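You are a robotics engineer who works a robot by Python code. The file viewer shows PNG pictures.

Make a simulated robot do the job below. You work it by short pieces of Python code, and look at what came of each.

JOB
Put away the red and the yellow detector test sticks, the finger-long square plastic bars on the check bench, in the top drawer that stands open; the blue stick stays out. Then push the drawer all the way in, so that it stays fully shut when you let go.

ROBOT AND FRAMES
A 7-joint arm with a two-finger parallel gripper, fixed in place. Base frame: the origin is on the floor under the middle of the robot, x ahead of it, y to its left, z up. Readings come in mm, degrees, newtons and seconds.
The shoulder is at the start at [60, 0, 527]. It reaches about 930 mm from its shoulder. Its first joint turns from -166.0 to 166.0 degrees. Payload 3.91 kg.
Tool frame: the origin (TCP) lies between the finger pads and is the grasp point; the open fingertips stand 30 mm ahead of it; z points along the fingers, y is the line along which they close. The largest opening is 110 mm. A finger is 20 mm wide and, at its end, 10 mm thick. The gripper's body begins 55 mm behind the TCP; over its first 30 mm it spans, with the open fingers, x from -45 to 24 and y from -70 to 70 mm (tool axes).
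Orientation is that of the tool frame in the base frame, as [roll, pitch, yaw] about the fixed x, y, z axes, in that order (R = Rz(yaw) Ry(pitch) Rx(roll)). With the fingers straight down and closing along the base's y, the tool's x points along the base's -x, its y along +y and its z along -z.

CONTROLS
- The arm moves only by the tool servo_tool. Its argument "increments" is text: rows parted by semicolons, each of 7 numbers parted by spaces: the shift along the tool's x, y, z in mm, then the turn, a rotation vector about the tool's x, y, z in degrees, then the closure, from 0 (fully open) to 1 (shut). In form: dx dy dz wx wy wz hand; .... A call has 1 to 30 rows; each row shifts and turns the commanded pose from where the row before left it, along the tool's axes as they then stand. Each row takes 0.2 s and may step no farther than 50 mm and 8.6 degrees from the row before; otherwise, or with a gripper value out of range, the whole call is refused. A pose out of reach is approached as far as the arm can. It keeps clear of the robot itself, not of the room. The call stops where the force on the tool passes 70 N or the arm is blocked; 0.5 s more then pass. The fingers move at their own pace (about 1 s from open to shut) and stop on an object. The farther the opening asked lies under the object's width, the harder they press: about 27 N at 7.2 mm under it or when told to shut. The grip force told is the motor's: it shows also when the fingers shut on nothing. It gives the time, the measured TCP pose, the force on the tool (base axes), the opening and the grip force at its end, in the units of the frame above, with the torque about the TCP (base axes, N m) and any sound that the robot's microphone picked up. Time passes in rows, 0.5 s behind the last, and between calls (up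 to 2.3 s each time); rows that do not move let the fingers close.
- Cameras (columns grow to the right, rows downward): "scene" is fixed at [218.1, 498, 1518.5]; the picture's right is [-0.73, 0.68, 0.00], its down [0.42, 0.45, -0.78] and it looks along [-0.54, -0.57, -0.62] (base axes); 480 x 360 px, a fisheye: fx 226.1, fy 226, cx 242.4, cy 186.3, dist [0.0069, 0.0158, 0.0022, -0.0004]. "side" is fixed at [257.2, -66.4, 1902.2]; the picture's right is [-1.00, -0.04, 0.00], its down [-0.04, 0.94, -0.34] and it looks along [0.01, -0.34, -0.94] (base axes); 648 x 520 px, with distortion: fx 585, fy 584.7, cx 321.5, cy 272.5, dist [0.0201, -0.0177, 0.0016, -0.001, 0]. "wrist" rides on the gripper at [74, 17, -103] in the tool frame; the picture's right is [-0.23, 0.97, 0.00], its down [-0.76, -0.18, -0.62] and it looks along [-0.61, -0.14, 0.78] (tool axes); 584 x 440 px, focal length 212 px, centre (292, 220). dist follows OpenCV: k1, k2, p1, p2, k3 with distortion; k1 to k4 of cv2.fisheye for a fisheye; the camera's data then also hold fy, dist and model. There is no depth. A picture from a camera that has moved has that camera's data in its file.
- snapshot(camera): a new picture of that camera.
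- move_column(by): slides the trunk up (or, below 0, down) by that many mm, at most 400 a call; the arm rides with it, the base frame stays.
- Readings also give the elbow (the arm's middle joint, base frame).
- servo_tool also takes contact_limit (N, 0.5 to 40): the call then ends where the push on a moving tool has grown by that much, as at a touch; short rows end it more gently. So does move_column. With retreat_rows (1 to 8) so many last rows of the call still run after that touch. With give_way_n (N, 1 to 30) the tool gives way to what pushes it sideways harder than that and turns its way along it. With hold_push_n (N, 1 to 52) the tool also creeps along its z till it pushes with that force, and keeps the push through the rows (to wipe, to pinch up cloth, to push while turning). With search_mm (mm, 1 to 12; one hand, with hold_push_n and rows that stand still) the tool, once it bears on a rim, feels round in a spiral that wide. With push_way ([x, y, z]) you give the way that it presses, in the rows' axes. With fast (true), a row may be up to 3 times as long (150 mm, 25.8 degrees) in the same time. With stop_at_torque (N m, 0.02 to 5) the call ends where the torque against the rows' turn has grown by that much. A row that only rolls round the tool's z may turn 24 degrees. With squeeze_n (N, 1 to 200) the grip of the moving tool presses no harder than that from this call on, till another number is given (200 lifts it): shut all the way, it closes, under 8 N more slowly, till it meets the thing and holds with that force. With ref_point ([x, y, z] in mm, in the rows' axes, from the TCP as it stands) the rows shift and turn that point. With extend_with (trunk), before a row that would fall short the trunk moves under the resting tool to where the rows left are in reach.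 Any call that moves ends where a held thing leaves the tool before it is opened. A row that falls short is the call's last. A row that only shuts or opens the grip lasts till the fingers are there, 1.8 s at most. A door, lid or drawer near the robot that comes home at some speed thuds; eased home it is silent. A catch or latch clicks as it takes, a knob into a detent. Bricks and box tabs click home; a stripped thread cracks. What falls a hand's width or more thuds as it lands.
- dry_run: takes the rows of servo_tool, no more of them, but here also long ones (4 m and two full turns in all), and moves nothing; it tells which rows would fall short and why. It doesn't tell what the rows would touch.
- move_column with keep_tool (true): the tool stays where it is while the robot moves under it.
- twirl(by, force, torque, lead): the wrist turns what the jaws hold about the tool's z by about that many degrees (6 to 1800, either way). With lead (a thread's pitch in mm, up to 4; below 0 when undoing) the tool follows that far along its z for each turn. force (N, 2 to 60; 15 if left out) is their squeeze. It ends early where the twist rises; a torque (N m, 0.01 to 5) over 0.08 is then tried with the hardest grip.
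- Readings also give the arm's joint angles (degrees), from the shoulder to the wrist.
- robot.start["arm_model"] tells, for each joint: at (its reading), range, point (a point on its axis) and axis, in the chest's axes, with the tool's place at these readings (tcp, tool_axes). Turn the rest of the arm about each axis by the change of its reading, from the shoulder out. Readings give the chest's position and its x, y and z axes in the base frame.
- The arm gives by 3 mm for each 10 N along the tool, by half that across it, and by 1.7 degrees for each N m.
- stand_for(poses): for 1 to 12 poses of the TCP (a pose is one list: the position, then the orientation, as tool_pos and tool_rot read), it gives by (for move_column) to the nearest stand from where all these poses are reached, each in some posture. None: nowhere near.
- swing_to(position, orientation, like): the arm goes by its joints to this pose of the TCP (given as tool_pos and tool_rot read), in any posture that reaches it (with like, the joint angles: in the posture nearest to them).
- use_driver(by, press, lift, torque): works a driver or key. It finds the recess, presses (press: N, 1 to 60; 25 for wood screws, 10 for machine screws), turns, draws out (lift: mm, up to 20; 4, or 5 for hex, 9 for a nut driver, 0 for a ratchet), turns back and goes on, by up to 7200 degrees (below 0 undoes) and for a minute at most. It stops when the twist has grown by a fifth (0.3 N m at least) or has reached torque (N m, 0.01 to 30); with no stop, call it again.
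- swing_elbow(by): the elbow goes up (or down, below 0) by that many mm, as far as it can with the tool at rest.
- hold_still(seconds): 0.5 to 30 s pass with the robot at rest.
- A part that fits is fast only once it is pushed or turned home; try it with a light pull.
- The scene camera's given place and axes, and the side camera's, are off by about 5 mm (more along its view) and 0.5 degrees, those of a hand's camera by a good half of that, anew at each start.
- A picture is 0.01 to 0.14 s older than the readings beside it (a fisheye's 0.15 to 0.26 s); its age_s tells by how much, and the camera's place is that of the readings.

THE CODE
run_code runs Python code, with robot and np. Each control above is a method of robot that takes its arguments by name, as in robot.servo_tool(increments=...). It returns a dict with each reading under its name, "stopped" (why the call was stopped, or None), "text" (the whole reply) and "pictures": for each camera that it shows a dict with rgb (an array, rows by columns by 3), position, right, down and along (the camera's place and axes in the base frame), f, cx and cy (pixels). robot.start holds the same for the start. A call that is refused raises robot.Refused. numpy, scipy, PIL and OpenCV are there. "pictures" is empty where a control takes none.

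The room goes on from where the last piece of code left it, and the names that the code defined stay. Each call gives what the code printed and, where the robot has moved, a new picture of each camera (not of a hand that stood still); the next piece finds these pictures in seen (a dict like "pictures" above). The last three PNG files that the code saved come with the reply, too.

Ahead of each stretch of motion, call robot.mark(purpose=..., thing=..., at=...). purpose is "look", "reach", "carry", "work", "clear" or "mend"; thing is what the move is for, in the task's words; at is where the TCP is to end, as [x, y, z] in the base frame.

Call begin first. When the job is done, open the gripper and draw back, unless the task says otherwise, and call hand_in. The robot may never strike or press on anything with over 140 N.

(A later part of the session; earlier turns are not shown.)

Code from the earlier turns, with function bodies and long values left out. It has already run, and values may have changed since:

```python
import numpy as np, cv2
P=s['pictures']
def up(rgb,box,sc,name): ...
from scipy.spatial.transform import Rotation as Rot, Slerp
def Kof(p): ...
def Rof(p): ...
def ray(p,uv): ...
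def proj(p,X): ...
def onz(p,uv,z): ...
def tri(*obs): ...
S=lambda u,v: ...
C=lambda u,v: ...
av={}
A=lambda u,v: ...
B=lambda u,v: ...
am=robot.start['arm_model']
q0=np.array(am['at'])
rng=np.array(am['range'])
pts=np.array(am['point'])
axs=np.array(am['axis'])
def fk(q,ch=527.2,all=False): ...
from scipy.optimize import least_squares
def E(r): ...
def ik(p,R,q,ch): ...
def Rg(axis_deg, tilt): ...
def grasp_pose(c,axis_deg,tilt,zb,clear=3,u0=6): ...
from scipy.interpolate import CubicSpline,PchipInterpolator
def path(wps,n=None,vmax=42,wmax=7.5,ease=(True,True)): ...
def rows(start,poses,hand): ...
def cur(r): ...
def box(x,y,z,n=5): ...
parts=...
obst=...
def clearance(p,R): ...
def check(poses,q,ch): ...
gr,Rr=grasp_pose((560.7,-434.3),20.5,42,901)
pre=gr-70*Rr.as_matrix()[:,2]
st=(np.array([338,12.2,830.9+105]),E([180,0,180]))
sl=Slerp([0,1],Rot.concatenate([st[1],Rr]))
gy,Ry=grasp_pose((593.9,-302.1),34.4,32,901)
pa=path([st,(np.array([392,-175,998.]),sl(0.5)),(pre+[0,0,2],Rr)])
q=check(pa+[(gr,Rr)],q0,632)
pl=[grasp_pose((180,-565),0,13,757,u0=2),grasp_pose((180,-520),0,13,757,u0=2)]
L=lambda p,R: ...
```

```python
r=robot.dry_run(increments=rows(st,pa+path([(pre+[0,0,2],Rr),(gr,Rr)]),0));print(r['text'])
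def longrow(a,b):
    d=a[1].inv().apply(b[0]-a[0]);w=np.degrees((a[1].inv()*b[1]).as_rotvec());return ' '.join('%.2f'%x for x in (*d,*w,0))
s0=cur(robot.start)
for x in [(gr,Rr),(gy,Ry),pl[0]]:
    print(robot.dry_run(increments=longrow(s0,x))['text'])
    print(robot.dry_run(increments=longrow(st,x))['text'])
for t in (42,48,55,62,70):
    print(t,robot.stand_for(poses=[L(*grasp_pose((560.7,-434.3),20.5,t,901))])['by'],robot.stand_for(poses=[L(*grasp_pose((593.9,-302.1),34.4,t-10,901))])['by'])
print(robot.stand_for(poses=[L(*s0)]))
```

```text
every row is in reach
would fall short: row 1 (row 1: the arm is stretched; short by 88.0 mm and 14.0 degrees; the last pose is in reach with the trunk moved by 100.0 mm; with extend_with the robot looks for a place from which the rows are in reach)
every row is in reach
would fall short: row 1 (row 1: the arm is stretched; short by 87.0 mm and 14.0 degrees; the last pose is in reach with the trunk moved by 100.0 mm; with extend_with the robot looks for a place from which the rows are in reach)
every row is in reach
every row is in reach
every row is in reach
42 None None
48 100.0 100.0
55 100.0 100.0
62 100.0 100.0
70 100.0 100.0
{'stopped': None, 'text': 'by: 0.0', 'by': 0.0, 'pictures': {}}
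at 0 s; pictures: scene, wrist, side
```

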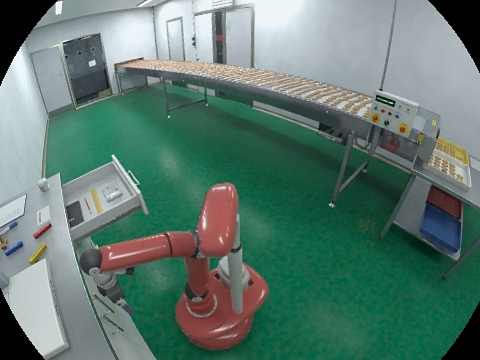

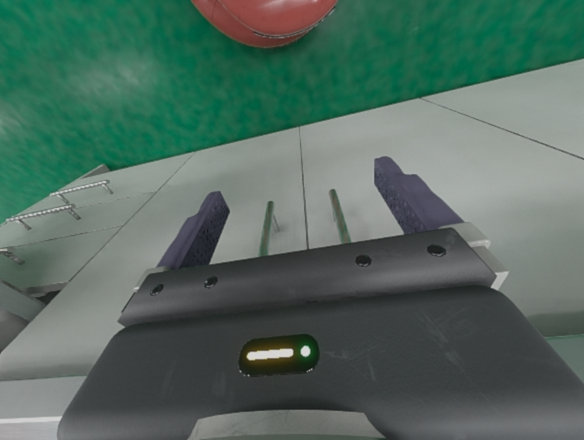

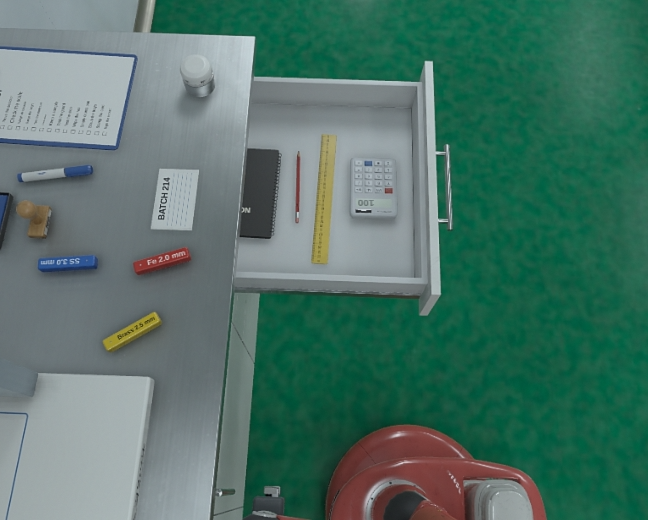

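```python
robot.mark(purpose='reach',thing='red detector test stick',at=[float(x) for x in gr])
r=robot.move_column(by=105);print(r['text'])
c0=cur(r)
pa=path([c0,(np.array([392,-175,998.]),sl(0.5)),(pre+[0,0,2],Rr)])
inc=rows(c0,pa,0)
d=robot.dry_run(increments=inc)['text'];print(d)
if 'every row' in d:
    r=robot.servo_tool(increments=inc);print(r['text']);print(pre+[0,0,2],Rr.as_euler('xyz',degrees=True))
```

```text
clock: 1.8
tool_pos: [338.1, 12.1, 936.2]
tool_rot: [180.0, -0.1, 180.0]
force: [0.7, -0.2, 0.2]
ft_torque: [0.01, 0.01, 0.01]
gripper_width: 109.9
grip_force: 0.1
joint angles: [32.7, -14.1, 24.8, 85.7, 6.1, 107.1, -6.7]
elbow: [20.7, 45.2, 1003.9]
trunk travel left (down, up): [-187.0, 3.0]
chest position: [0.5, -0.7, 631.2]
chest axes: [[1.0, 0.0, -0.0004], [0.0, 1.0, -0.0013], [0.0004, 0.0013, 1.0]]
every row is in reach
clock: 6.0
tool_pos: [537.2, -378.4, 988.1]
tool_rot: [-179.9, 42.0, 110.5]
force: [-0.2, -0.3, 0.5]
ft_torque: [0.02, 0.02, -0.02]
gripper_width: 109.9
grip_force: 0.2
joint angles: [34.2, 27.8, 9.9, 34.3, -31.9, 84.7, 36.1]
elbow: [236.9, -108.3, 944.5]
joints allow a turn about the tool's z of: [140.0, -210.0]
trunk travel left (down, up): [-187.0, 3.0]
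chest position: [1.2, -0.9, 630.1]
chest axes: [[1.0, 0.0, -0.002], [0.0, 1.0, 0.0005], [0.002, -0.0005, 1.0]]
[ 539.37 -377.24  987.01] [180.   42.  110.5]
at 6 s; pictures: scene, wrist, side
```

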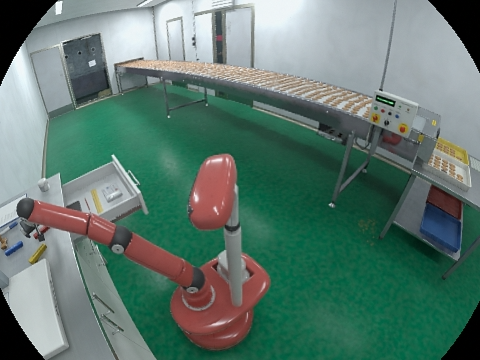

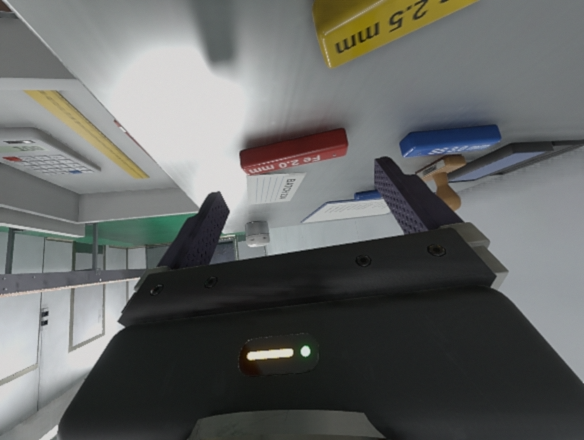

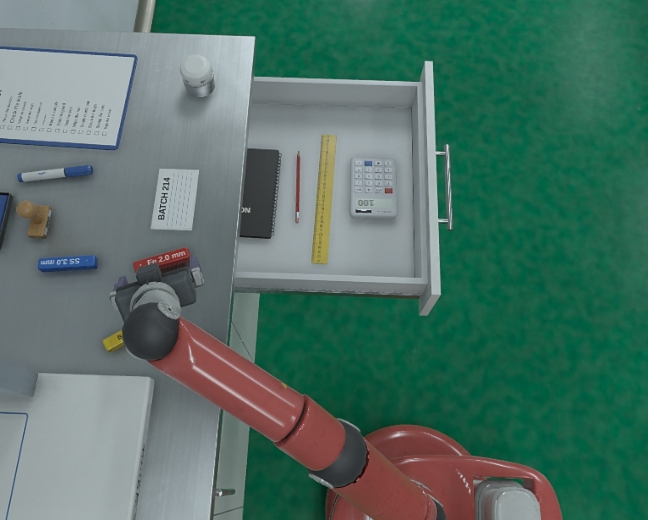

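```python
W1=seen['wrist'];S1=seen['side'];r1=r
up(W1['rgb'],(190,110,430,230),6,'a.png')
up(S1['rgb'],(100,235,220,335),8,'b.png')
up(W1['rgb'],(0,0,584,300),2.5,'c.png')
p,R=cur(r)
tips=np.array([[10,-55,30],[-10,-55,30],[10,55,30],[-10,55,30],[10,-65,30],[10,65,30]])
print((proj(W1,R.apply(tips)+p)-[190,110]+.5)*6)
print((proj(S1,R.apply(tips)+p)-[100,235]+.5)*8)
def corners(c,ang,Ln=100,w=20):
    return Rot.from_euler('z',ang,degrees=True).apply(np.array([[i*Ln/2,j*w/2,k*w/2] for i in(-1,1) for j in (1,-1) for k in (-1,1)]))+c
print((proj(W1,corners([560.7,-434.3,911],20.5))-[190,110]+.5)*6)
print(R.inv().apply(W1['position']-p))
```

```text
[[ 149.81  488.28]
 [ 218.46  617.42]
 [1080.39  289.84]
 [1081.13  448.26]
 [  74.42  504.36]
 [1175.43  269.58]]
[[759.24 255.05]
 [729.61 171.05]
 [252.74 406.12]
 [218.72 322.23]
 [804.63 241.51]
 [206.02 420.06]]
[[288.36 196.09]
 [302.07 313.66]
 [336.93 254.59]
 [350.18 362.51]
 [929.35  39.83]
 [956.31 163.6 ]
 [920.52 117.19]
 [944.74 230.36]]
[  74.87   17.97 -103.78]
at 6 s; pictures: a.png, b.png, c.png
```

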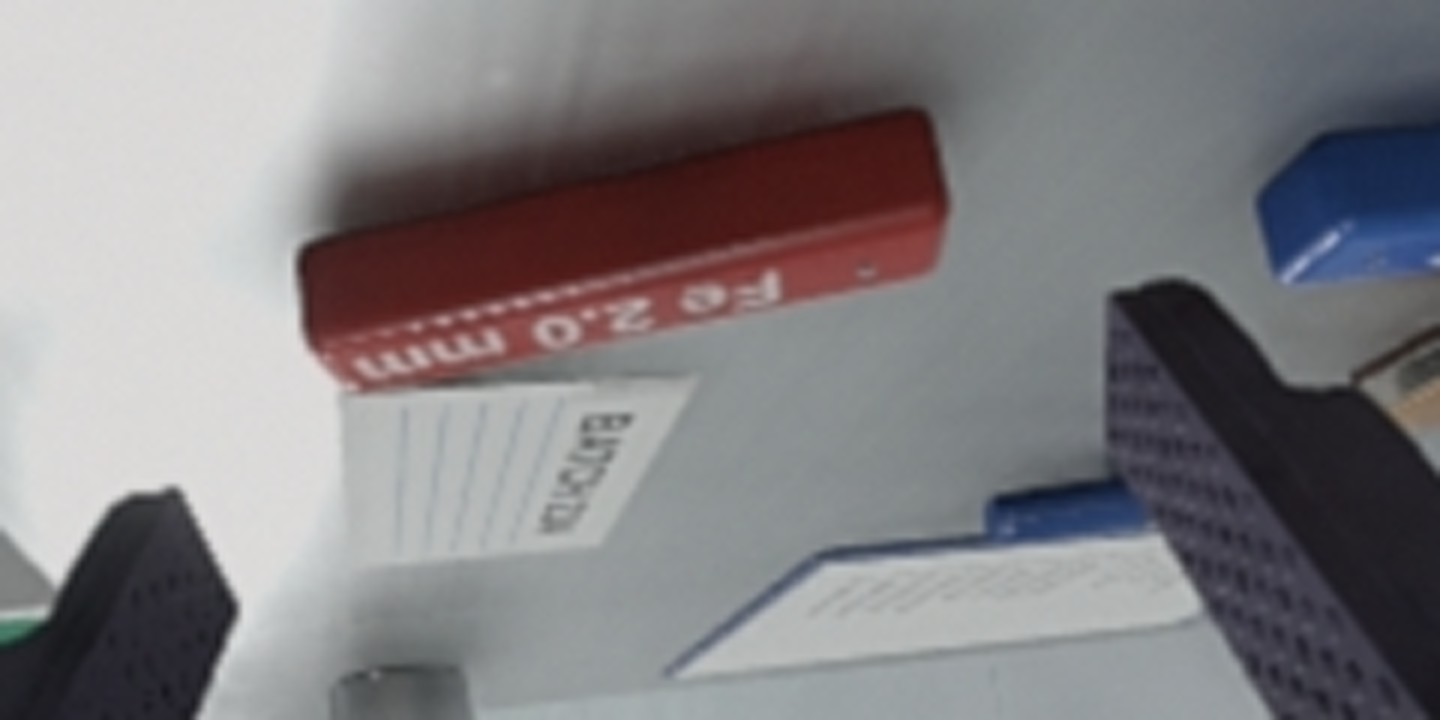

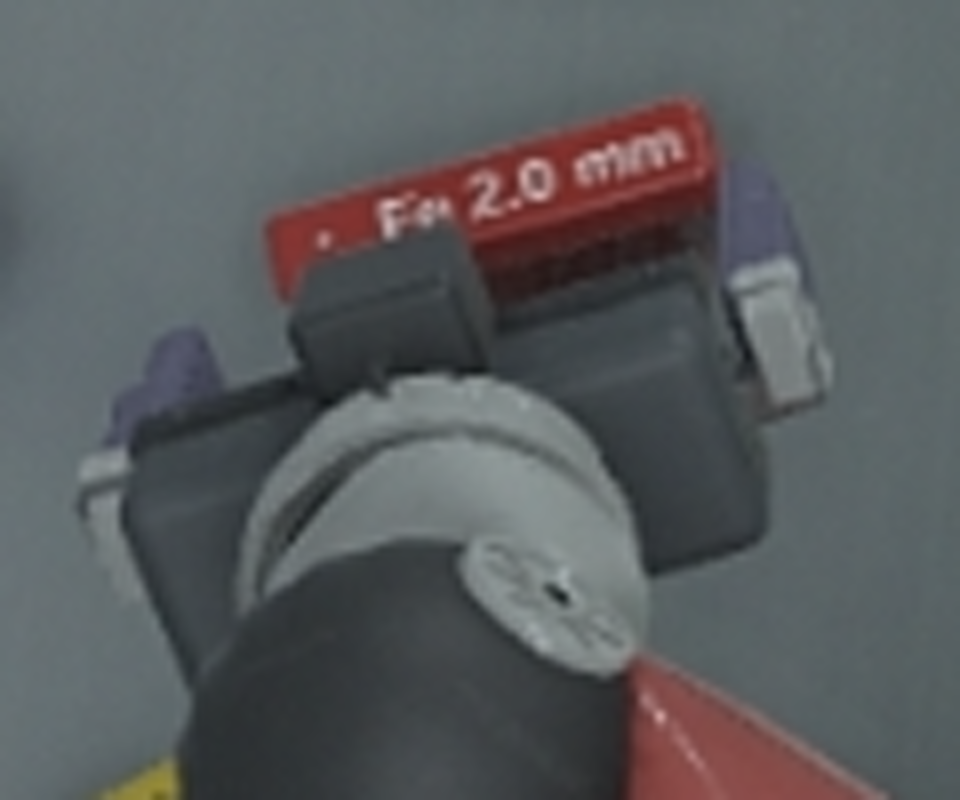

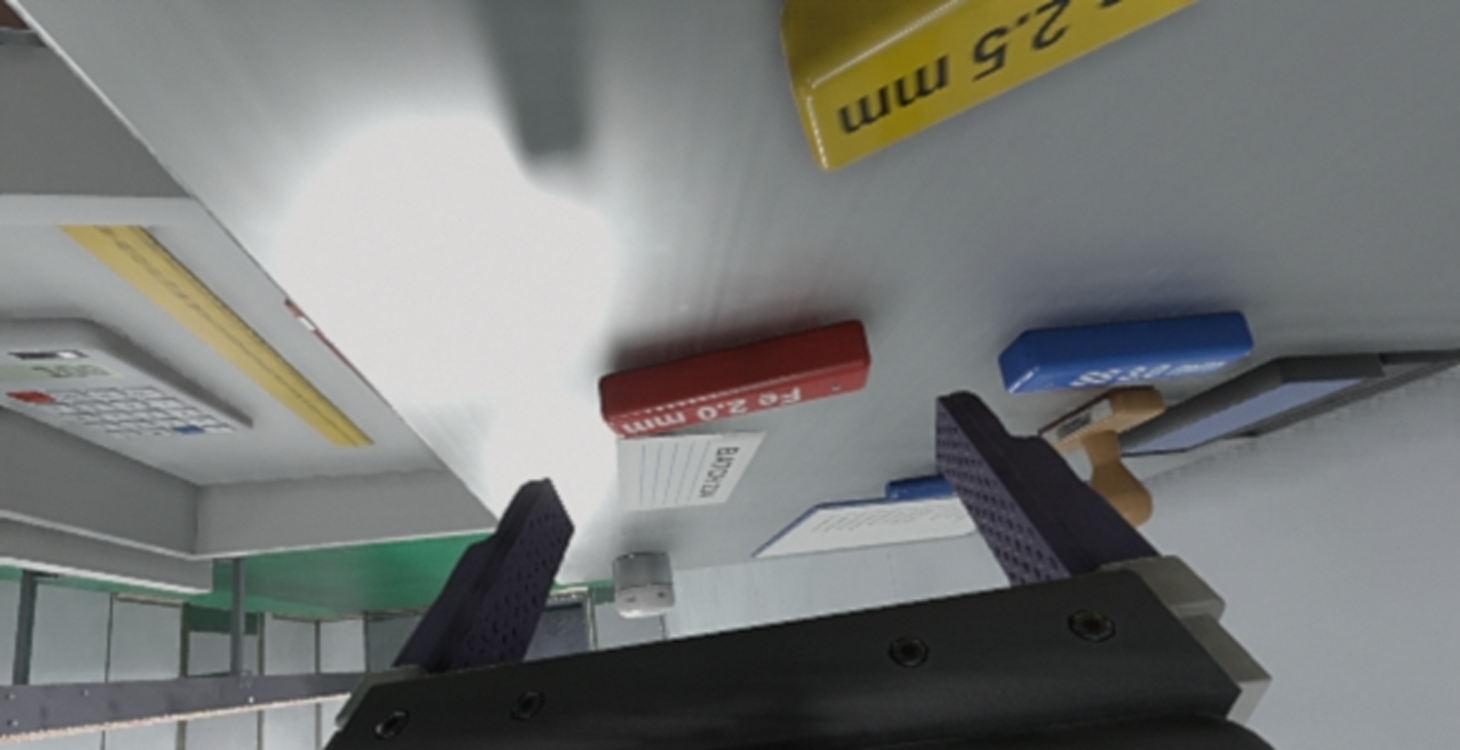

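```python
def Z(x0,y0,sc): return lambda u,v:((u+.5)/sc-.5+x0,(v+.5)/sc-.5+y0)
wa=Z(190,110,6);wc=Z(0,0,2.5);sb=Z(100,235,8);s2=Z(0,0,2);c4=Z(0,130,4);c12=Z(0,200,12)
def toolof(W,r):
    R=E(r['tool_rot']);return W['position']-R.apply([74,17,-103]),R
views={'side':P['side'],'scene':P['scene'],'w1':W1};tools={'w1':toolof(W1,r1)}
print(tools['w1'][0])
feat={ # name: (plane, observations)
'card_nr':('b',[('w1',wa(700,374)),('side',s2(302,458)),('scene',c12(450,305))]),
'card_fr':('b',[('w1',wa(604,546)),('side',s2(319,338)),('scene',c12(443,135))]),
'card_fl':('b',[('w1',wa(352,566)),('side',s2(398,340)),('scene',c12(585,62))]),
'bc':('b',[('side',s2(510,73)),('scene',c4(238,171))]),
'clip':(None,[('w1',wa(665,676)),('side',s2(274,111)),('scene',c4(107,255))]),
'clip2':(None,[('w1',wa(820,553)),('side',s2(236,298)),('scene',c4(98,341))]),
'dot':('t',[('w1',wa(867,269)),('side',A(404,278))]),
'kred':(None,[('w1',wc(30,398)),('side',B(675,561)),('scene',c4(467,236))]),
'kblue':(None,[('w1',wc(188,430)),('side',B(593,453))]),
'rul1':('f',[('w1',wc(338,446)),('side',B(468,341))]),
'rul2':('f',[('w1',wc(374,443)),('side',B(407,338))]),
'pen':(None,[('w1',wc(288,302)),('side',B(308,689)),('scene',c4(364,334))]),
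'dfl':('f',[('w1',wc(197,485)),('side',B(765,234))]),
'dtop':(None,[('w1',wc(195,555)),('side',B(788,146)),('scene',c4(452,129))]),
'ftop':(None,[('w1',wc(211,591)),('side',B(820,44)),('scene',c4(447,101))]),
'fnear':(None,[('side',s2(871,588)),('scene',c4(556,252))]),
'fnearb':(None,[('side',s2(848,630)),('scene',c4(588,334))]),
'scale':(None,[('side',s2(306,757)),('scene',c4(180,514))]),
'hfar':(None,[('side',s2(894,290)),('scene',c4(516,163))]),
'hnear':(None,[('side',s2(901,459)),('scene',c4(557,217))]),
}
known=[('w1','w1',[9.3,-55,30],wa(178,487)),('w1','w1',[-9.3,-55,30],wa(240,605)),('w1','w1',[9.3,55,30],wa(1108,293)),('w1','w1',[-9.3,55,30],wa(1107,440)),
       ('side','w1',[-9.3,-55,30],sb(728,165)),('side','w1',[-9.3,55,30],sb(207,325))]
# corners index: 0 -a near bot,1 -a near top,2 -a far bot,3 -a far top,4 +a near bot,5 +a near top,6,7 +a far top
stick=[(0,'w1',0,wa(296,244)),(0,'w1',1,wa(306,346)),(0,'w1',3,wa(347,398)),(0,'w1',4,wa(927,102)),(0,'w1',5,wa(953,205)),(0,'w1',7,wa(939,273)),
 (0,'side',7,A(342,260)),(0,'side',3,A(778,132)),(0,'side',1,A(797,215)),(0,'side',5,A(366,343)),(0,'side',0,A(812,238)),(0,'side',4,A(385,364)),
 (1,'side',7,A(96,888)),(1,'side',3,A(522,648)),(1,'side',1,A(566,725)),(1,'side',5,A(141,968)),(1,'side',0,A(579,745)),(1,'w1',3,wc(824,174)),(1,'w1',1,wc(790,90))]
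names=list(feat)
def adj(v,x):
    k={'side':0,'scene':1}.get(v,2);d=x[6*k:6*k+6];p=dict(views[v]);R=Rof(p)
    p['position']=p['position']+R@d[:3];R=R@Rot.from_rotvec(np.radians(d[3:])).as_matrix();p['right'],p['down'],p['along']=R.T;return p
def res(x):
    V={v:adj(v,x) for v in views};o=[x[:18]/np.array([4,4,7,.4,.4,.4]*2+[2,2,3,.25,.25,.25])]
    zb,zf,Ln,w=x[18:22];o.append([(w-20)/2])
    for i,n in enumerate(names):
        X=x[28+3*i:31+3*i];pl_,ob=feat[n]
        for v,uv in ob:o.append((proj(V[v],X)[0]-uv)/.6)
        if pl_:o.append([(X[2]-{'b':zb,'t':zb+w,'f':zf}[pl_])/(1.5 if pl_=='f' else .4)])
    for v,t,pt,uv in known:o.append((proj(V[v],tools[t][1].apply(pt)+tools[t][0])[0]-uv)/.6)
    for k,v,i,uv in stick:
        c=x[22+3*k:25+3*k];o.append((proj(V[v],corners([c[0],c[1],zb+w/2],c[2],Ln,w)[i])[0]-uv)/.8)
    return np.concatenate(o)
def solve():
    global names;names=list(feat)
    x0=np.r_[np.zeros(18),905,760,100,20,560,-434,20.5,594,-302,34.4,np.concatenate([tri(*[(views[v],uv) for v,uv in feat[n][1]])[0] for n in names])]
    so=least_squares(res,x0,loss='soft_l1');x=so.x;sg=np.sqrt(np.diag(np.linalg.inv(so.jac.T@so.jac)))
    print('rms',np.sqrt(np.mean(so.fun**2)),np.abs(so.fun).max());print(x[:18].reshape(3,6));print(x[18:28]);print(sg[18:28])
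    for i,n in enumerate(names):print(n,x[28+3*i:31+3*i])
    return x
xs=solve()
```

```text
[ 537.7  -376.96  988.09]
rms 0.5241505833884154 1.9834489471652716
[[-2.73  1.12  1.77 -0.09  0.22  0.26]
 [-0.24  0.58  8.09  0.04 -0.51 -0.08]
 [-1.93  0.63 -1.66  0.14 -0.11 -0.2 ]]
[ 911.16  766.16   97.12   18.33  555.95 -430.26   19.91  588.93 -299.31
   34.7 ]
[0.95 3.1  0.81 0.39 0.57 1.27 0.66 0.96 0.91 0.83]
card_nr [ 587.73 -496.7   911.27]
card_fr [ 588.86 -621.99  911.23]
card_fl [ 513.21 -622.31  911.12]
bc [ 429.4  -943.56  911.15]
clip [ 669.46 -886.36  909.65]
clip2 [ 674.77 -663.29  909.63]
dot [ 591.18 -419.44  929.56]
kred [ 135.8  -660.32  784.45]
kblue [ 180.02 -726.84  780.32]
rul1 [ 250.6  -805.04  766.21]
rul2 [ 283.79 -804.74  766.2 ]
pen [ 328.55 -583.97  770.85]
dfl [  81.97 -882.19  766.08]
dtop [  80.13 -885.25  841.16]
ftop [  67.08 -928.06  871.7 ]
fnear [  60.52 -401.12  874.86]
fnearb [  59.17 -399.21  739.23]
scale [ 537.98 -217.38  944.31]
hfar [  11.35 -765.43  801.71]
hnear [  14.26 -559.71  813.94]
at 6 s; pictures: none, as the robot has not moved
```

```python
gr,Rr=grasp_pose((556,-430.8),20.2,42,910.5)
def here(r,W=None):
    p,R=cur(r)
    if W is None: W=robot.snapshot(camera='wrist')['pictures']['wrist']
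    return (p+toolof(W,r)[0])/2,R
c0=here(r,W1)
zt=Rr.as_matrix()[:,2]
robot.mark(purpose='reach',thing='red detector test stick',at=[float(x) for x in gr])
r=robot.servo_tool(increments=rows(c0,path([c0,(gr-24*zt,Rr)],n=4),0));print(r['text']);print(gr-24*zt)
W2=robot.snapshot(camera='wrist')['pictures']['wrist'];r2=r
print(toolof(W2,r)[0])
up(W2['rgb'],(190,110,430,230),6,'a.png')
views['w2']=W2
print((proj(adj('w2',xs),corners([xs[22],xs[23],xs[18]+xs[21]/2],xs[24],xs[20],xs[21]))-[190,110]+.5)*6)
```

```text
clock: 7.2
tool_pos: [546.7, -403.1, 961.0]
tool_rot: [-179.8, 42.0, 110.5]
force: [-0.5, -0.2, -0.7]
ft_torque: [0.01, -0.01, -0.03]
gripper_width: 109.9
grip_force: 0.0
joint angles: [36.1, 29.0, 9.6, 37.7, -31.0, 80.0, 36.6]
elbow: [238.9, -123.4, 941.5]
joints allow a turn about the tool's z of: [140.0, -210.0]
trunk travel left (down, up): [-187.0, 3.0]
chest position: [1.3, -1.0, 630.1]
chest axes: [[1.0, 0.0, -0.0021], [0.0, 1.0, 0.0007], [0.0021, -0.0007, 1.0]]
[ 545.6  -402.52  960.32]
[ 546.82 -403.71  960.82]
[[ 227.33  335.13]
 [ 240.72  470.23]
 [ 286.29  387.24]
 [ 299.42  509.73]
 [ 996.17  166.02]
 [1027.77  309.37]
 [ 978.03  240.14]
 [1005.85  369.43]]
at 7 s; pictures: scene, wrist, side, a.png
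```

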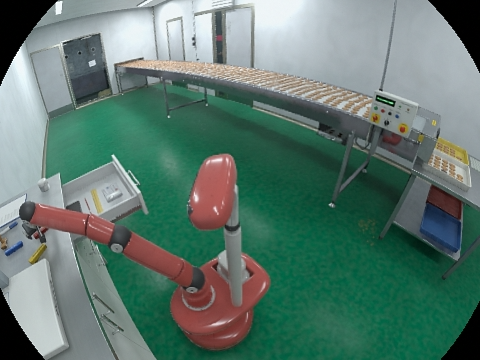

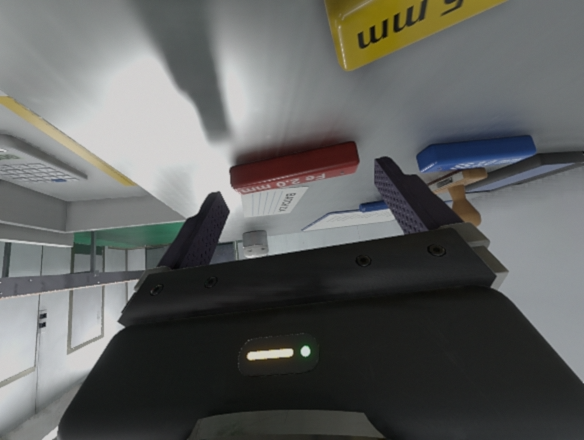

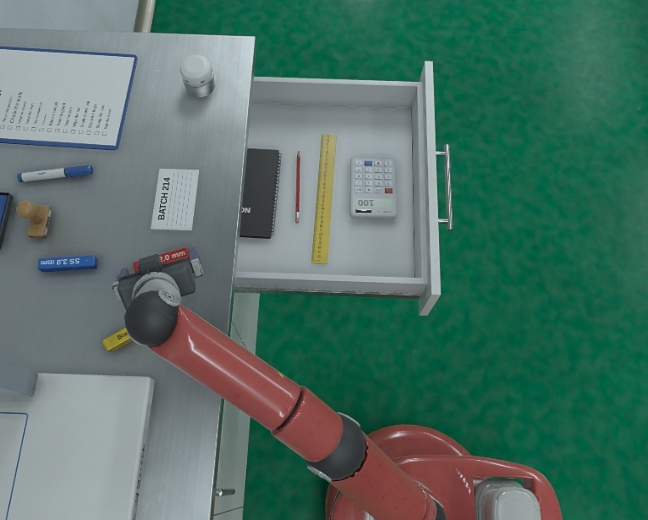

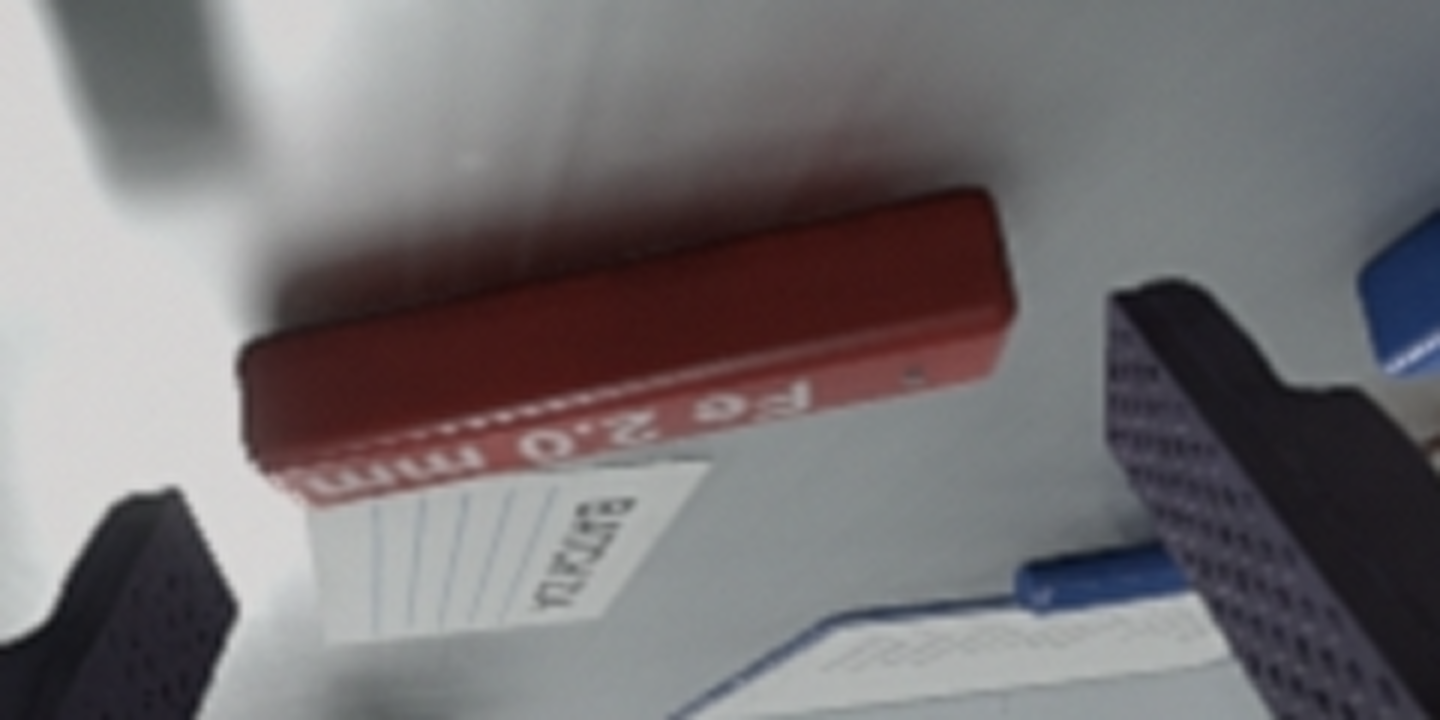

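```python
tools['w2']=toolof(W2,r2)
for n,uv in [('card_nr',(716,456)),('card_fr',(604,617)),('card_fl',(330,645)),('dot',(913,377)),('clip2',(836,616))]: feat[n][1].append(('w2',wa(*uv)))
stick+=[(0,'w2',i,wa(*uv)) for i,uv in [(0,(236,345)),(1,(246,464)),(3,(303,511)),(4,(993,182)),(5,(1019,313)),(7,(998,373))]]
xs=solve()
p,R=here(r2,W2)
print(R.inv().apply(np.array([xs[22],xs[23],xs[18]+xs[21]/2])-p))
print(grasp_pose(xs[22:24],xs[24],42,xs[18])[0],gr)
```

```text
rms 0.6203778280282867 2.5728652525416607
[[-2.84  1.39  2.7  -0.07  0.21  0.26]
 [-0.47  0.61  8.7   0.04 -0.54 -0.06]
 [-1.9   0.33 -1.73  0.03 -0.12 -0.22]]
[ 911.96  767.56   96.23   17.93  555.91 -430.16   19.81  588.55 -299.31
   34.45]
[0.76 2.86 0.76 0.34 0.46 1.18 0.6  0.98 0.87 0.89]
card_nr [ 587.86 -496.23  912.05]
card_fr [ 588.9  -621.62  912.07]
card_fl [ 513.41 -621.98  911.95]
bc [ 429.54 -942.71  911.94]
clip [ 669.06 -885.21  910.9 ]
clip2 [ 674.23 -662.5   910.9 ]
dot [ 590.83 -419.7   930.03]
kred [ 136.35 -659.84  785.36]
kblue [ 180.53 -726.19  781.41]
rul1 [ 251.02 -804.12  767.59]
rul2 [ 284.15 -803.83  767.58]
pen [ 328.82 -583.67  771.67]
dfl [  82.7  -881.12  767.5 ]
dtop [  80.83 -884.07  842.48]
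ftop [  67.81 -926.72  873.05]
fnear [  61.14 -401.08  875.39]
fnearb [  59.81 -399.24  739.89]
scale [ 537.94 -217.55  944.74]
hfar [  12.12 -764.81  802.63]
hnear [  14.98 -559.45  814.67]
[ 5.76 -0.63 48.63]
[ 551.14 -416.92  943.94] [ 551.14 -417.59  942.49]
at 7 s; pictures: none, as the robot has not moved
```

```python
gr=np.array([551.3,-417.6,943.2])
c0=here(r2,W2);Rr=c0[1]
r=robot.servo_tool(increments=rows(c0,path([c0,(gr,Rr)],n=4,ease=(False,False)),0),contact_limit=8);print(r['text'])
if r['stopped'] is None:
    r=robot.servo_tool(increments='0 0 0 0 0 0 1',squeeze_n=18);print(r['text'])
    W=robot.snapshot(camera='wrist')['pictures']['wrist'];up(W['rgb'],(190,110,430,230),6,'a.png')
```

```text
clock: 8.6
tool_pos: [551.4, -417.4, 941.7]
tool_rot: [-179.8, 42.0, 110.6]
force: [-0.5, -0.5, -0.8]
ft_torque: [-0.01, -0.02, 0.04]
gripper_width: 109.9
grip_force: 0.0
joint angles: [39.0, 29.5, 13.5, 40.8, -33.3, 77.0, 38.2]
elbow: [232.7, -130.7, 940.8]
joints allow a turn about the tool's z of: [140.0, -210.0]
trunk travel left (down, up): [-187.0, 3.0]
chest position: [1.1, -0.2, 632.0]
chest axes: [[1.0, 0.0, -0.0021], [0.0, 1.0, 0.0008], [0.0021, -0.0008, 1.0]]
clock: 9.5
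tool_pos: [551.8, -415.8, 941.9]
tool_rot: [179.6, 42.0, 110.2]
force: [0.1, 0.3, 1.3]
mean force: [-0.12, -0.12, 0.36]
ft_torque: [-0.01, 0.08, -0.03]
gripper_width: 99.3
grip_force: 14.8
joint angles: [39.2, 29.2, 13.6, 41.4, -33.0, 76.6, 38.5]
elbow: [232.6, -131.8, 939.9]
joints allow a turn about the tool's z of: [140.0, -210.0]
trunk travel left (down, up): [-187.0, 3.0]
chest position: [1.1, -0.2, 632.0]
chest axes: [[1.0, 0.0, -0.002], [0.0, 1.0, 0.0007], [0.002, -0.0007, 1.0]]
at 10 s; pictures: scene, wrist, side, a.png
```

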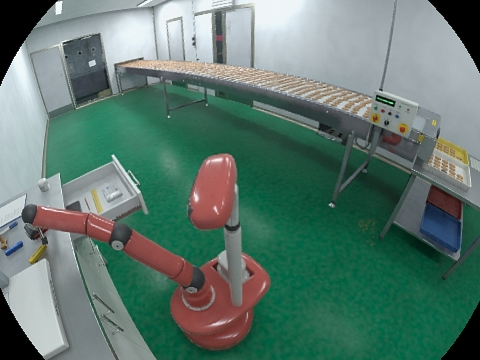

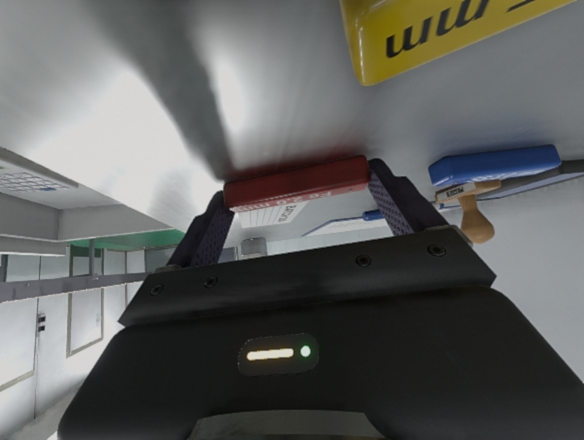

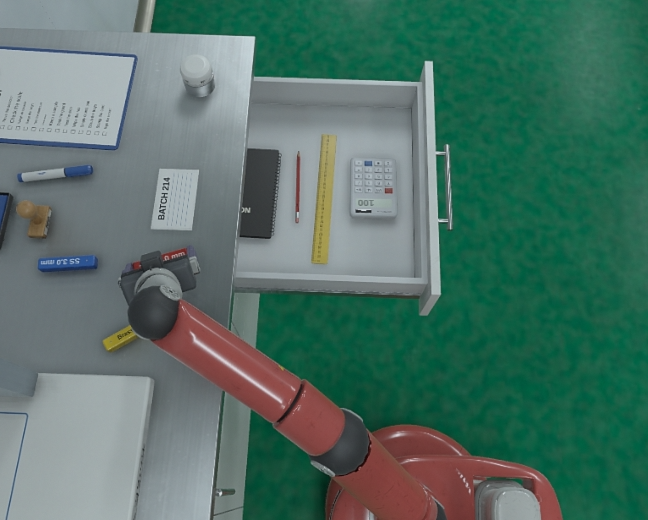

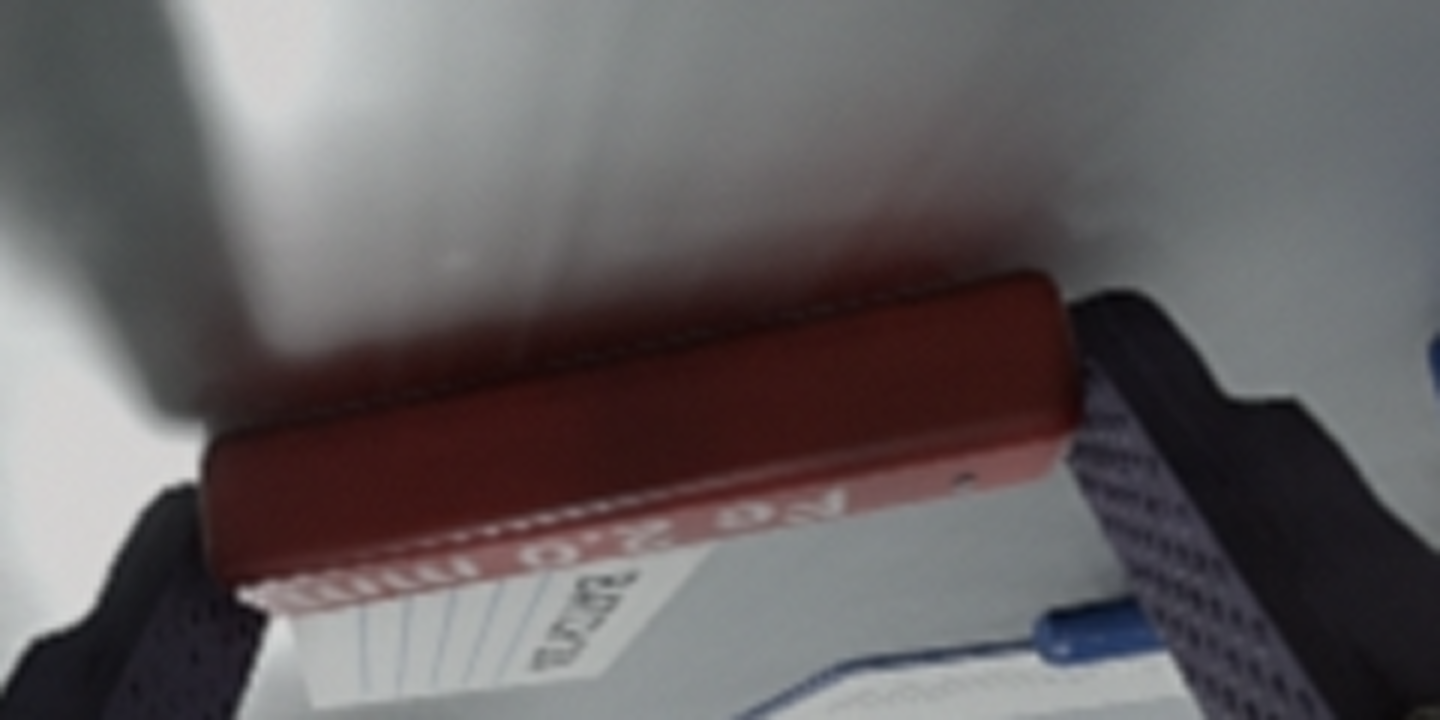

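```python
W3=W;r3=r;views['w3']=W3;tools['w3']=toolof(W3,r3)
def in_hand(v,obs):
    cam=adj(v,xs);p,R=tools[v]
    for uv,y in obs:
        o,d=ray(cam,wa(*uv));o=R.inv().apply(o-p);d=R.inv().apply(d);X=o+d*(y-o[1])/d[1];print(X,R.apply(X)+p)
in_hand('w3',[((1056,262),49.7),((1090,420),49.7),((1063,468),49.7),((199,440),-49.7),((210,580),-49.7),((278,619),-49.7),((1072,305),49.7)])
def fit_hand(v,obs,tilt):
    cam=adj(v,xs);p,R=tools[v]
    def f(x):
        c=R.apply([x[0],x[1],x[2]])+p;ang=R.as_euler('xyz',degrees=True)[2]-90
        U=proj(cam,corners(c,ang,99.3,18.6));return np.r_[np.concatenate([U[i]-wa(*uv) for i,uv in obs]),x[1]]
    so=least_squares(f,[5,0,25]);print(so.x,so.fun,R.apply(so.x)+p);return so.x
hx=fit_hand('w3',[(4,(1056,262)),(5,(1090,420)),(7,(1063,468)),(0,(199,440)),(1,(210,580)),(3,(278,619))],42)
print(R.inv().apply(W['position']-p))
sda=adj('side',xs)
for n,c,z in [('wall near inner top front',(808,912),841),('wall near inner top back',(70,888),841),('wall near outer',(828,935),841),
  ('calc',(522,672),770),('calc',(705,675),770),('ruler',(430,856),766),('front',(847,977),873),('front',(883,978),873),('front',(851,44),873),('handle',(908,380),807),('handle',(921,716),807)]:
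    print(n,onz(sda,B(*c),z))
```

```text
[13.75 49.7  31.21] [ 602.08 -408.44  909.05]
[ 1.12 49.7  18.32] [ 602.26 -409.19  927.08]
[-11.49  49.7   29.58] [ 608.17 -425.03  927.15]
[ 15.3  -49.7   29.32] [ 508.11 -440.94  908.91]
[  4.13 -49.7   16.03] [ 507.82 -440.41  926.25]
[-10.07 -49.7   27.16] [ 514.11 -457.28  927.48]
[11.43 49.7  24.98] [ 601.2  -406.16  915.23]
[ 1.94 -0.38 29.43] [-0.41 -1.37  0.22 -0.73 -0.43  0.1  -0.13  0.05  0.56  1.86  0.5   0.26
 -0.38] [ 557.77 -433.08  918.02]
[ 77.18  16.85 -79.49]
wall near inner top front [  79.55 -443.87  841.  ]
wall near inner top back [ 433.87 -443.07  841.  ]
wall near outer [  70.27 -432.56  841.  ]
calc [ 216.24 -598.94  770.  ]
calc [ 119.1 -600.8  770. ]
ruler [ 261.66 -494.19  766.  ]
front [  67.79 -401.36  873.  ]
front [  51.26 -401.49  873.  ]
front [  51.18 -927.3   873.  ]
handle [  13.22 -762.34  807.  ]
handle [  13.79 -564.32  807.  ]
at 10 s; pictures: none, as the robot has not moved
```

```python
obst={'bench':((428,1100),(-960,700),(0,909)),'scale':((536,900),(-220,200),(0,947)),'col':((700,900),(-230,200),(0,1200)),
 'near':((67,440),(-445,-431),(730,843)),'front':((50,69),(-930,-400),(735,875)),'frontin':((67,82),(-900,-440),(730,843)),'calc':((118,220),(-745,-598),(750,788))}
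parts['fing']=np.r_[box((-10,10),(50,66),(10,30)),box((-10,10),(-66,-50),(10,30)),box((-10,10),(50,73),(-55,10)),box((-10,10),(-73,-50),(-55,10))]
c0=here(r3,W3)
Rp=Rg(0,18)
def place_tcp(c,R,hx): return np.array(c,float)-R.apply(hx)
pr=place_tcp([178,-558,764+13],Rp,hx);print(pr)
sl=Slerp([0,1],Rot.concatenate([c0[1],Rp]))
pa=path([c0,(c0[0]+[-14,10,38],sl(0.02)),(np.array([420,-440,990.]),sl(.3)),(np.array([290,-505,965.]),sl(.7)),(pr+[12,6,95],sl(.98)),(pr+[0,0,30],Rp)],vmax=34)
check(pa+[(pr,Rp)],r3['joint angles'],632)
inc=rows(c0,pa,1);d=robot.dry_run(increments=inc)['text'];print(d)
if 'every row' in d:
    robot.mark(purpose='carry',thing='red detector test stick',at=[float(x) for x in pr])
    r=robot.servo_tool(increments=inc);print(r['text'])
    W4=robot.snapshot(camera='wrist')['pictures']['wrist'];r4=r;up(W4['rgb'],(0,0,584,300),2.5,'c.png')
```

```text
[ 178.38 -550.75  805.59]
[ 550. -413.  951.] [ 38.  30.  14.  38. -33.  79.  38.] 0.0 [(12, 'fing', 'bench'), (43, 'cam', 'bench'), (47, 'cam', 'scale')]
[ 545. -408.  968.] [ 37.  32.  14.  32. -33.  83.  36.] 0.0 [(30, 'fing', 'bench'), (55, 'cam', 'scale'), (61, 'cam', 'bench')]
[ 535. -406.  981.] [ 38.  32.  14.  29. -33.  86.  34.] 0.0 [(42, 'fing', 'bench'), (62, 'cam', 'scale'), (74, 'cam', 'bench')]
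[ 511. -411.  985.] [ 40.  28.  14.  33. -31.  85.  34.] 0.0 [(46, 'fing', 'bench'), (76, 'cam', 'scale'), (81, 'cam', 'bench')]
[ 478. -420.  988.] [ 45.  25.  14.  37. -29.  86.  33.] 0.0 [(49, 'fing', 'bench'), (88, 'cam', 'bench'), (101, 'cam', 'scale')]
[ 443. -432.  990.] [ 49.  23.  14.  40. -26.  86.  32.] 0.0 [(51, 'fing', 'bench'), (95, 'cam', 'bench'), (111, 'body', 'bench')]
[ 412. -443.  990.] [ 53.  22.  14.  41. -23.  87.  30.] 0.0 [(51, 'fing', 'bench'), (101, 'cam', 'bench'), (113, 'body', 'bench')]
[ 384. -456.  988.] [ 57.  21.  13.  42. -21.  89.  28.] 0.0 [(49, 'fing', 'bench'), (108, 'cam', 'bench'), (113, 'body', 'bench')]
[ 356. -471.  983.] [ 60.  21.  13.  42. -18.  90.  26.] 0.0 [(45, 'fing', 'bench'), (111, 'body', 'bench'), (112, 'fing', 'near')]
[ 328. -486.  976.] [ 64.  22.  12.  41. -17.  91.  24.] 0.0 [(50, 'fing', 'bench'), (109, 'fing', 'near'), (113, 'body', 'bench')]
[ 301. -500.  968.] [ 67.  22.  12.  41. -15.  92.  23.] 0.0 [(67, 'fing', 'bench'), (108, 'fing', 'near'), (118, 'body', 'bench')]
[ 274. -512.  959.] [ 70.  23.  11.  42. -13.  93.  21.] 0.0 [(90, 'fing', 'bench'), (107, 'fing', 'near'), (128, 'body', 'bench')]
[ 243. -524.  946.] [ 74.  23.  11.  44. -12.  93.  19.] 0.0 [(106, 'fing', 'near'), (115, 'fing', 'bench'), (116, 'fing', 'front')]
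[ 215. -535.  929.] [ 77.  23.  10.  47. -10.  92.  18.] 0.0 [(83, 'fing', 'front'), (86, 'fing', 'frontin'), (104, 'fing', 'near')]
[ 195. -543.  909.] [80. 22. 10. 51. -9. 89. 17.] 0.0 [(57, 'fing', 'front'), (58, 'fing', 'frontin'), (96, 'body', 'front')]
[ 185. -547.  885.] [81. 21.  9. 57. -9. 85. 16.] 0.0 [(39, 'fing', 'frontin'), (43, 'fing', 'front'), (72, 'body', 'front')]
[ 180. -550.  862.] [82. 20.  9. 62. -8. 81. 16.] 0.0 [(26, 'fing', 'frontin'), (38, 'fing', 'front'), (52, 'body', 'front')]
[ 179. -551.  845.] [82. 19.  9. 66. -8. 77. 16.] 0.0 [(24, 'fing', 'frontin'), (37, 'fing', 'front'), (42, 'body', 'front')]
[ 178. -551.  836.] [82. 19.  9. 68. -8. 76. 16.] 0.0 [(23, 'fing', 'frontin'), (36, 'fing', 'calc'), (36, 'fing', 'front')]
[ 178. -551.  806.] [83. 18.  9. 74. -8. 71. 17.] 0.0 [(17, 'cam', 'near'), (23, 'fing', 'frontin'), (27, 'body', 'frontin')]
every row is in reach
clock: 14.5
tool_pos: [179.1, -550.7, 837.7]
tool_rot: [-179.7, 18.4, 89.9]
force: [-1.2, 0.1, -0.5]
ft_torque: [-0.02, 0.01, -0.05]
gripper_width: 99.3
grip_force: 15.4
joint angles: [82.1, 19.1, 8.6, 67.5, -8.1, 76.0, 16.6]
elbow: [86.7, -154.2, 973.9]
joints allow a turn about the tool's z of: [160.0, -200.0]
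trunk travel left (down, up): [-187.0, 3.0]
chest position: [0.5, -0.4, 631.4]
chest axes: [[1.0, 0.0, -0.0002], [0.0, 1.0, 0.0016], [0.0002, -0.0016, 1.0]]
at 14 s; pictures: scene, wrist, side, c.png
```

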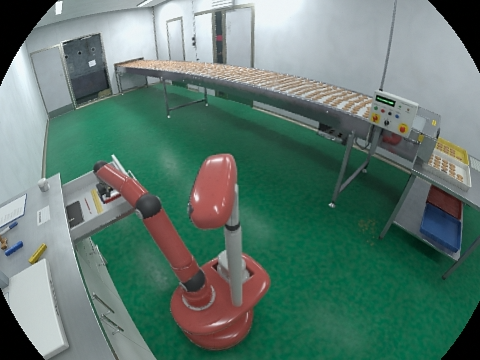

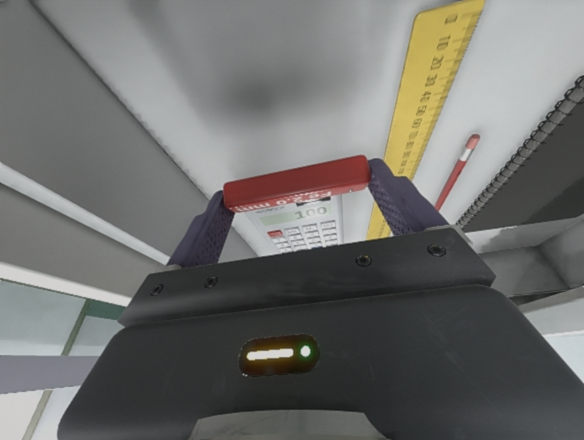

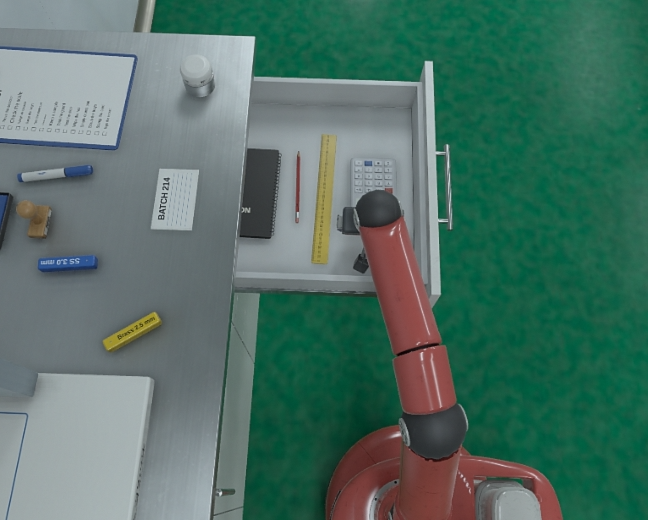

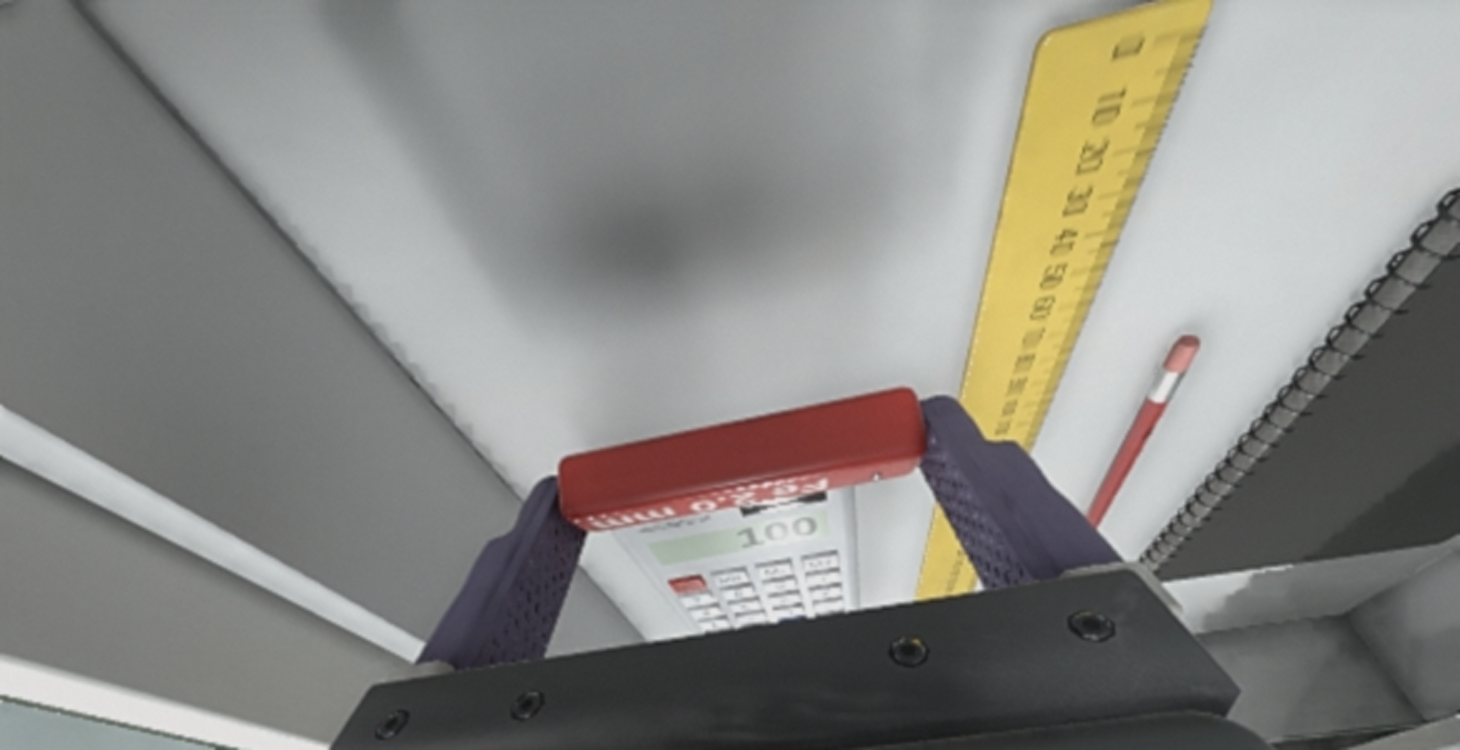

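```python
views['w4']=W4;tools['w4']=toolof(W4,r4)
feat['rul3']=('f',[('w4',wc(1037,33)),('side',B(430,856))])
feat['pen'][1].append(('w4',wc(1188,343)))
feat['kred'][1].append(('w4',wc(688,586)))
stick+=[(0,'w3',i,wa(*uv)) for i,uv in [(4,(1056,262)),(5,(1090,420)),(7,(1063,468)),(0,(199,440)),(1,(210,580)),(3,(278,619))]]
for n,uv in [('card_fr',(589,676)),('card_fl',(311,708)),('dot',(966,479)),('clip2',(843,665))]: feat[n][1].append(('w3',wa(*uv)))
xs=solve()
w=adj('w4',xs)
for z in (760,765,770): print(z,onz(w,wc(1128,47),z),onz(w,wc(1043,308),z),onz(w,wc(80,0),z),onz(w,wc(520,495),z))
```

```text
rms 0.8347627482544767 3.7827281731071594
[[-2.77  1.52 -4.   -0.02  0.29  0.29]
 [ 1.06  0.14  3.53  0.07 -0.37 -0.09]
 [-2.23  1.19 -1.83  0.35 -0.03 -0.2 ]]
[ 909.97  762.31   97.87   18.3   556.85 -431.97   19.69  589.81 -300.03
   34.58]
[0.62 1.91 0.65 0.3  0.43 1.09 0.51 0.91 0.91 0.84]
card_nr [ 588.93 -498.9   910.15]
card_fr [ 589.46 -624.92  910.03]
card_fl [ 513.4  -625.18  909.89]
bc [ 428.82 -949.08  909.95]
clip [ 671.47 -892.77  906.79]
clip2 [ 676.18 -666.7   908.19]
dot [ 592.31 -421.41  928.52]
kred [ 132.56 -664.14  781.16]
kblue [ 177.52 -731.12  777.3 ]
rul1 [ 248.6  -810.55  762.39]
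rul2 [ 282.1  -810.28  762.36]
pen [ 326.6  -587.71  767.56]
dfl [  78.47 -888.53  762.22]
dtop [  76.77 -891.55  838.08]
ftop [  63.59 -934.95  868.72]
fnear [  57.9  -402.03  874.1 ]
fnearb [  56.37 -400.32  737.43]
scale [ 538.44 -217.31  943.92]
hfar [   7.66 -769.71  799.48]
hnear [  10.98 -561.99  812.37]
rul3 [ 259.68 -496.18  762.29]
760 [ 281.44 -504.18  760.  ] [ 279.28 -567.28  760.  ] [  75.84 -447.86  760.  ] [  76.67 -601.28  760.  ]
765 [ 278.55 -502.35  765.  ] [ 276.46 -563.37  765.  ] [  79.71 -447.88  765.  ] [  80.52 -596.25  765.  ]
770 [ 275.66 -500.52  770.  ] [ 273.64 -559.46  770.  ] [  83.59 -447.89  770.  ] [  84.37 -591.22  770.  ]
at 14 s; pictures: none, as the robot has not moved
```

```python
c0=here(r4,W4)
def lower(c0,xy,z1,z2,R):
    zs=list(np.linspace(c0[0][2],z1,int(np.ceil((c0[0][2]-z1)/4.8))+1)[1:])+list(np.arange(z1-1.6,z2-.1,-1.6))
    n=len(zs)
    return [(np.r_[c0[0][:2]+(np.array(xy)-c0[0][:2])*min(1,(i+1)/4),z],R) for i,z in enumerate(zs)]
r=robot.servo_tool(increments=rows(c0,lower(c0,(178,-552),808,798,c0[1]),1),contact_limit=3);print(r['text'])
W=robot.snapshot(camera='wrist')['pictures']['wrist'];up(W['rgb'],(190,110,430,230),6,'a.png')
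```

```text
clock: 17.1
tool_pos: [178.0, -551.1, 805.1]
tool_rot: [179.9, 18.5, 89.7]
force: [-0.2, -0.3, 0.2]
ft_torque: [-0.03, 0.01, -0.02]
gripper_width: 99.3
grip_force: 15.7
joint angles: [82.3, 18.2, 8.1, 74.0, -7.7, 70.2, 16.8]
elbow: [87.0, -149.6, 976.9]
joints allow a turn about the tool's z of: [160.0, -200.0]
trunk travel left (down, up): [-187.0, 3.0]
chest position: [0.5, -0.4, 631.4]
chest axes: [[1.0, 0.0, -0.0001], [0.0, 1.0, 0.0016], [0.0001, -0.0016, 1.0]]
stopped in row 11: the force on the tool changed by as much as was asked; the commanded pose now lies on the row's line, as far along as the tool got
at 17 s; pictures: scene, wrist, side, a.png
```

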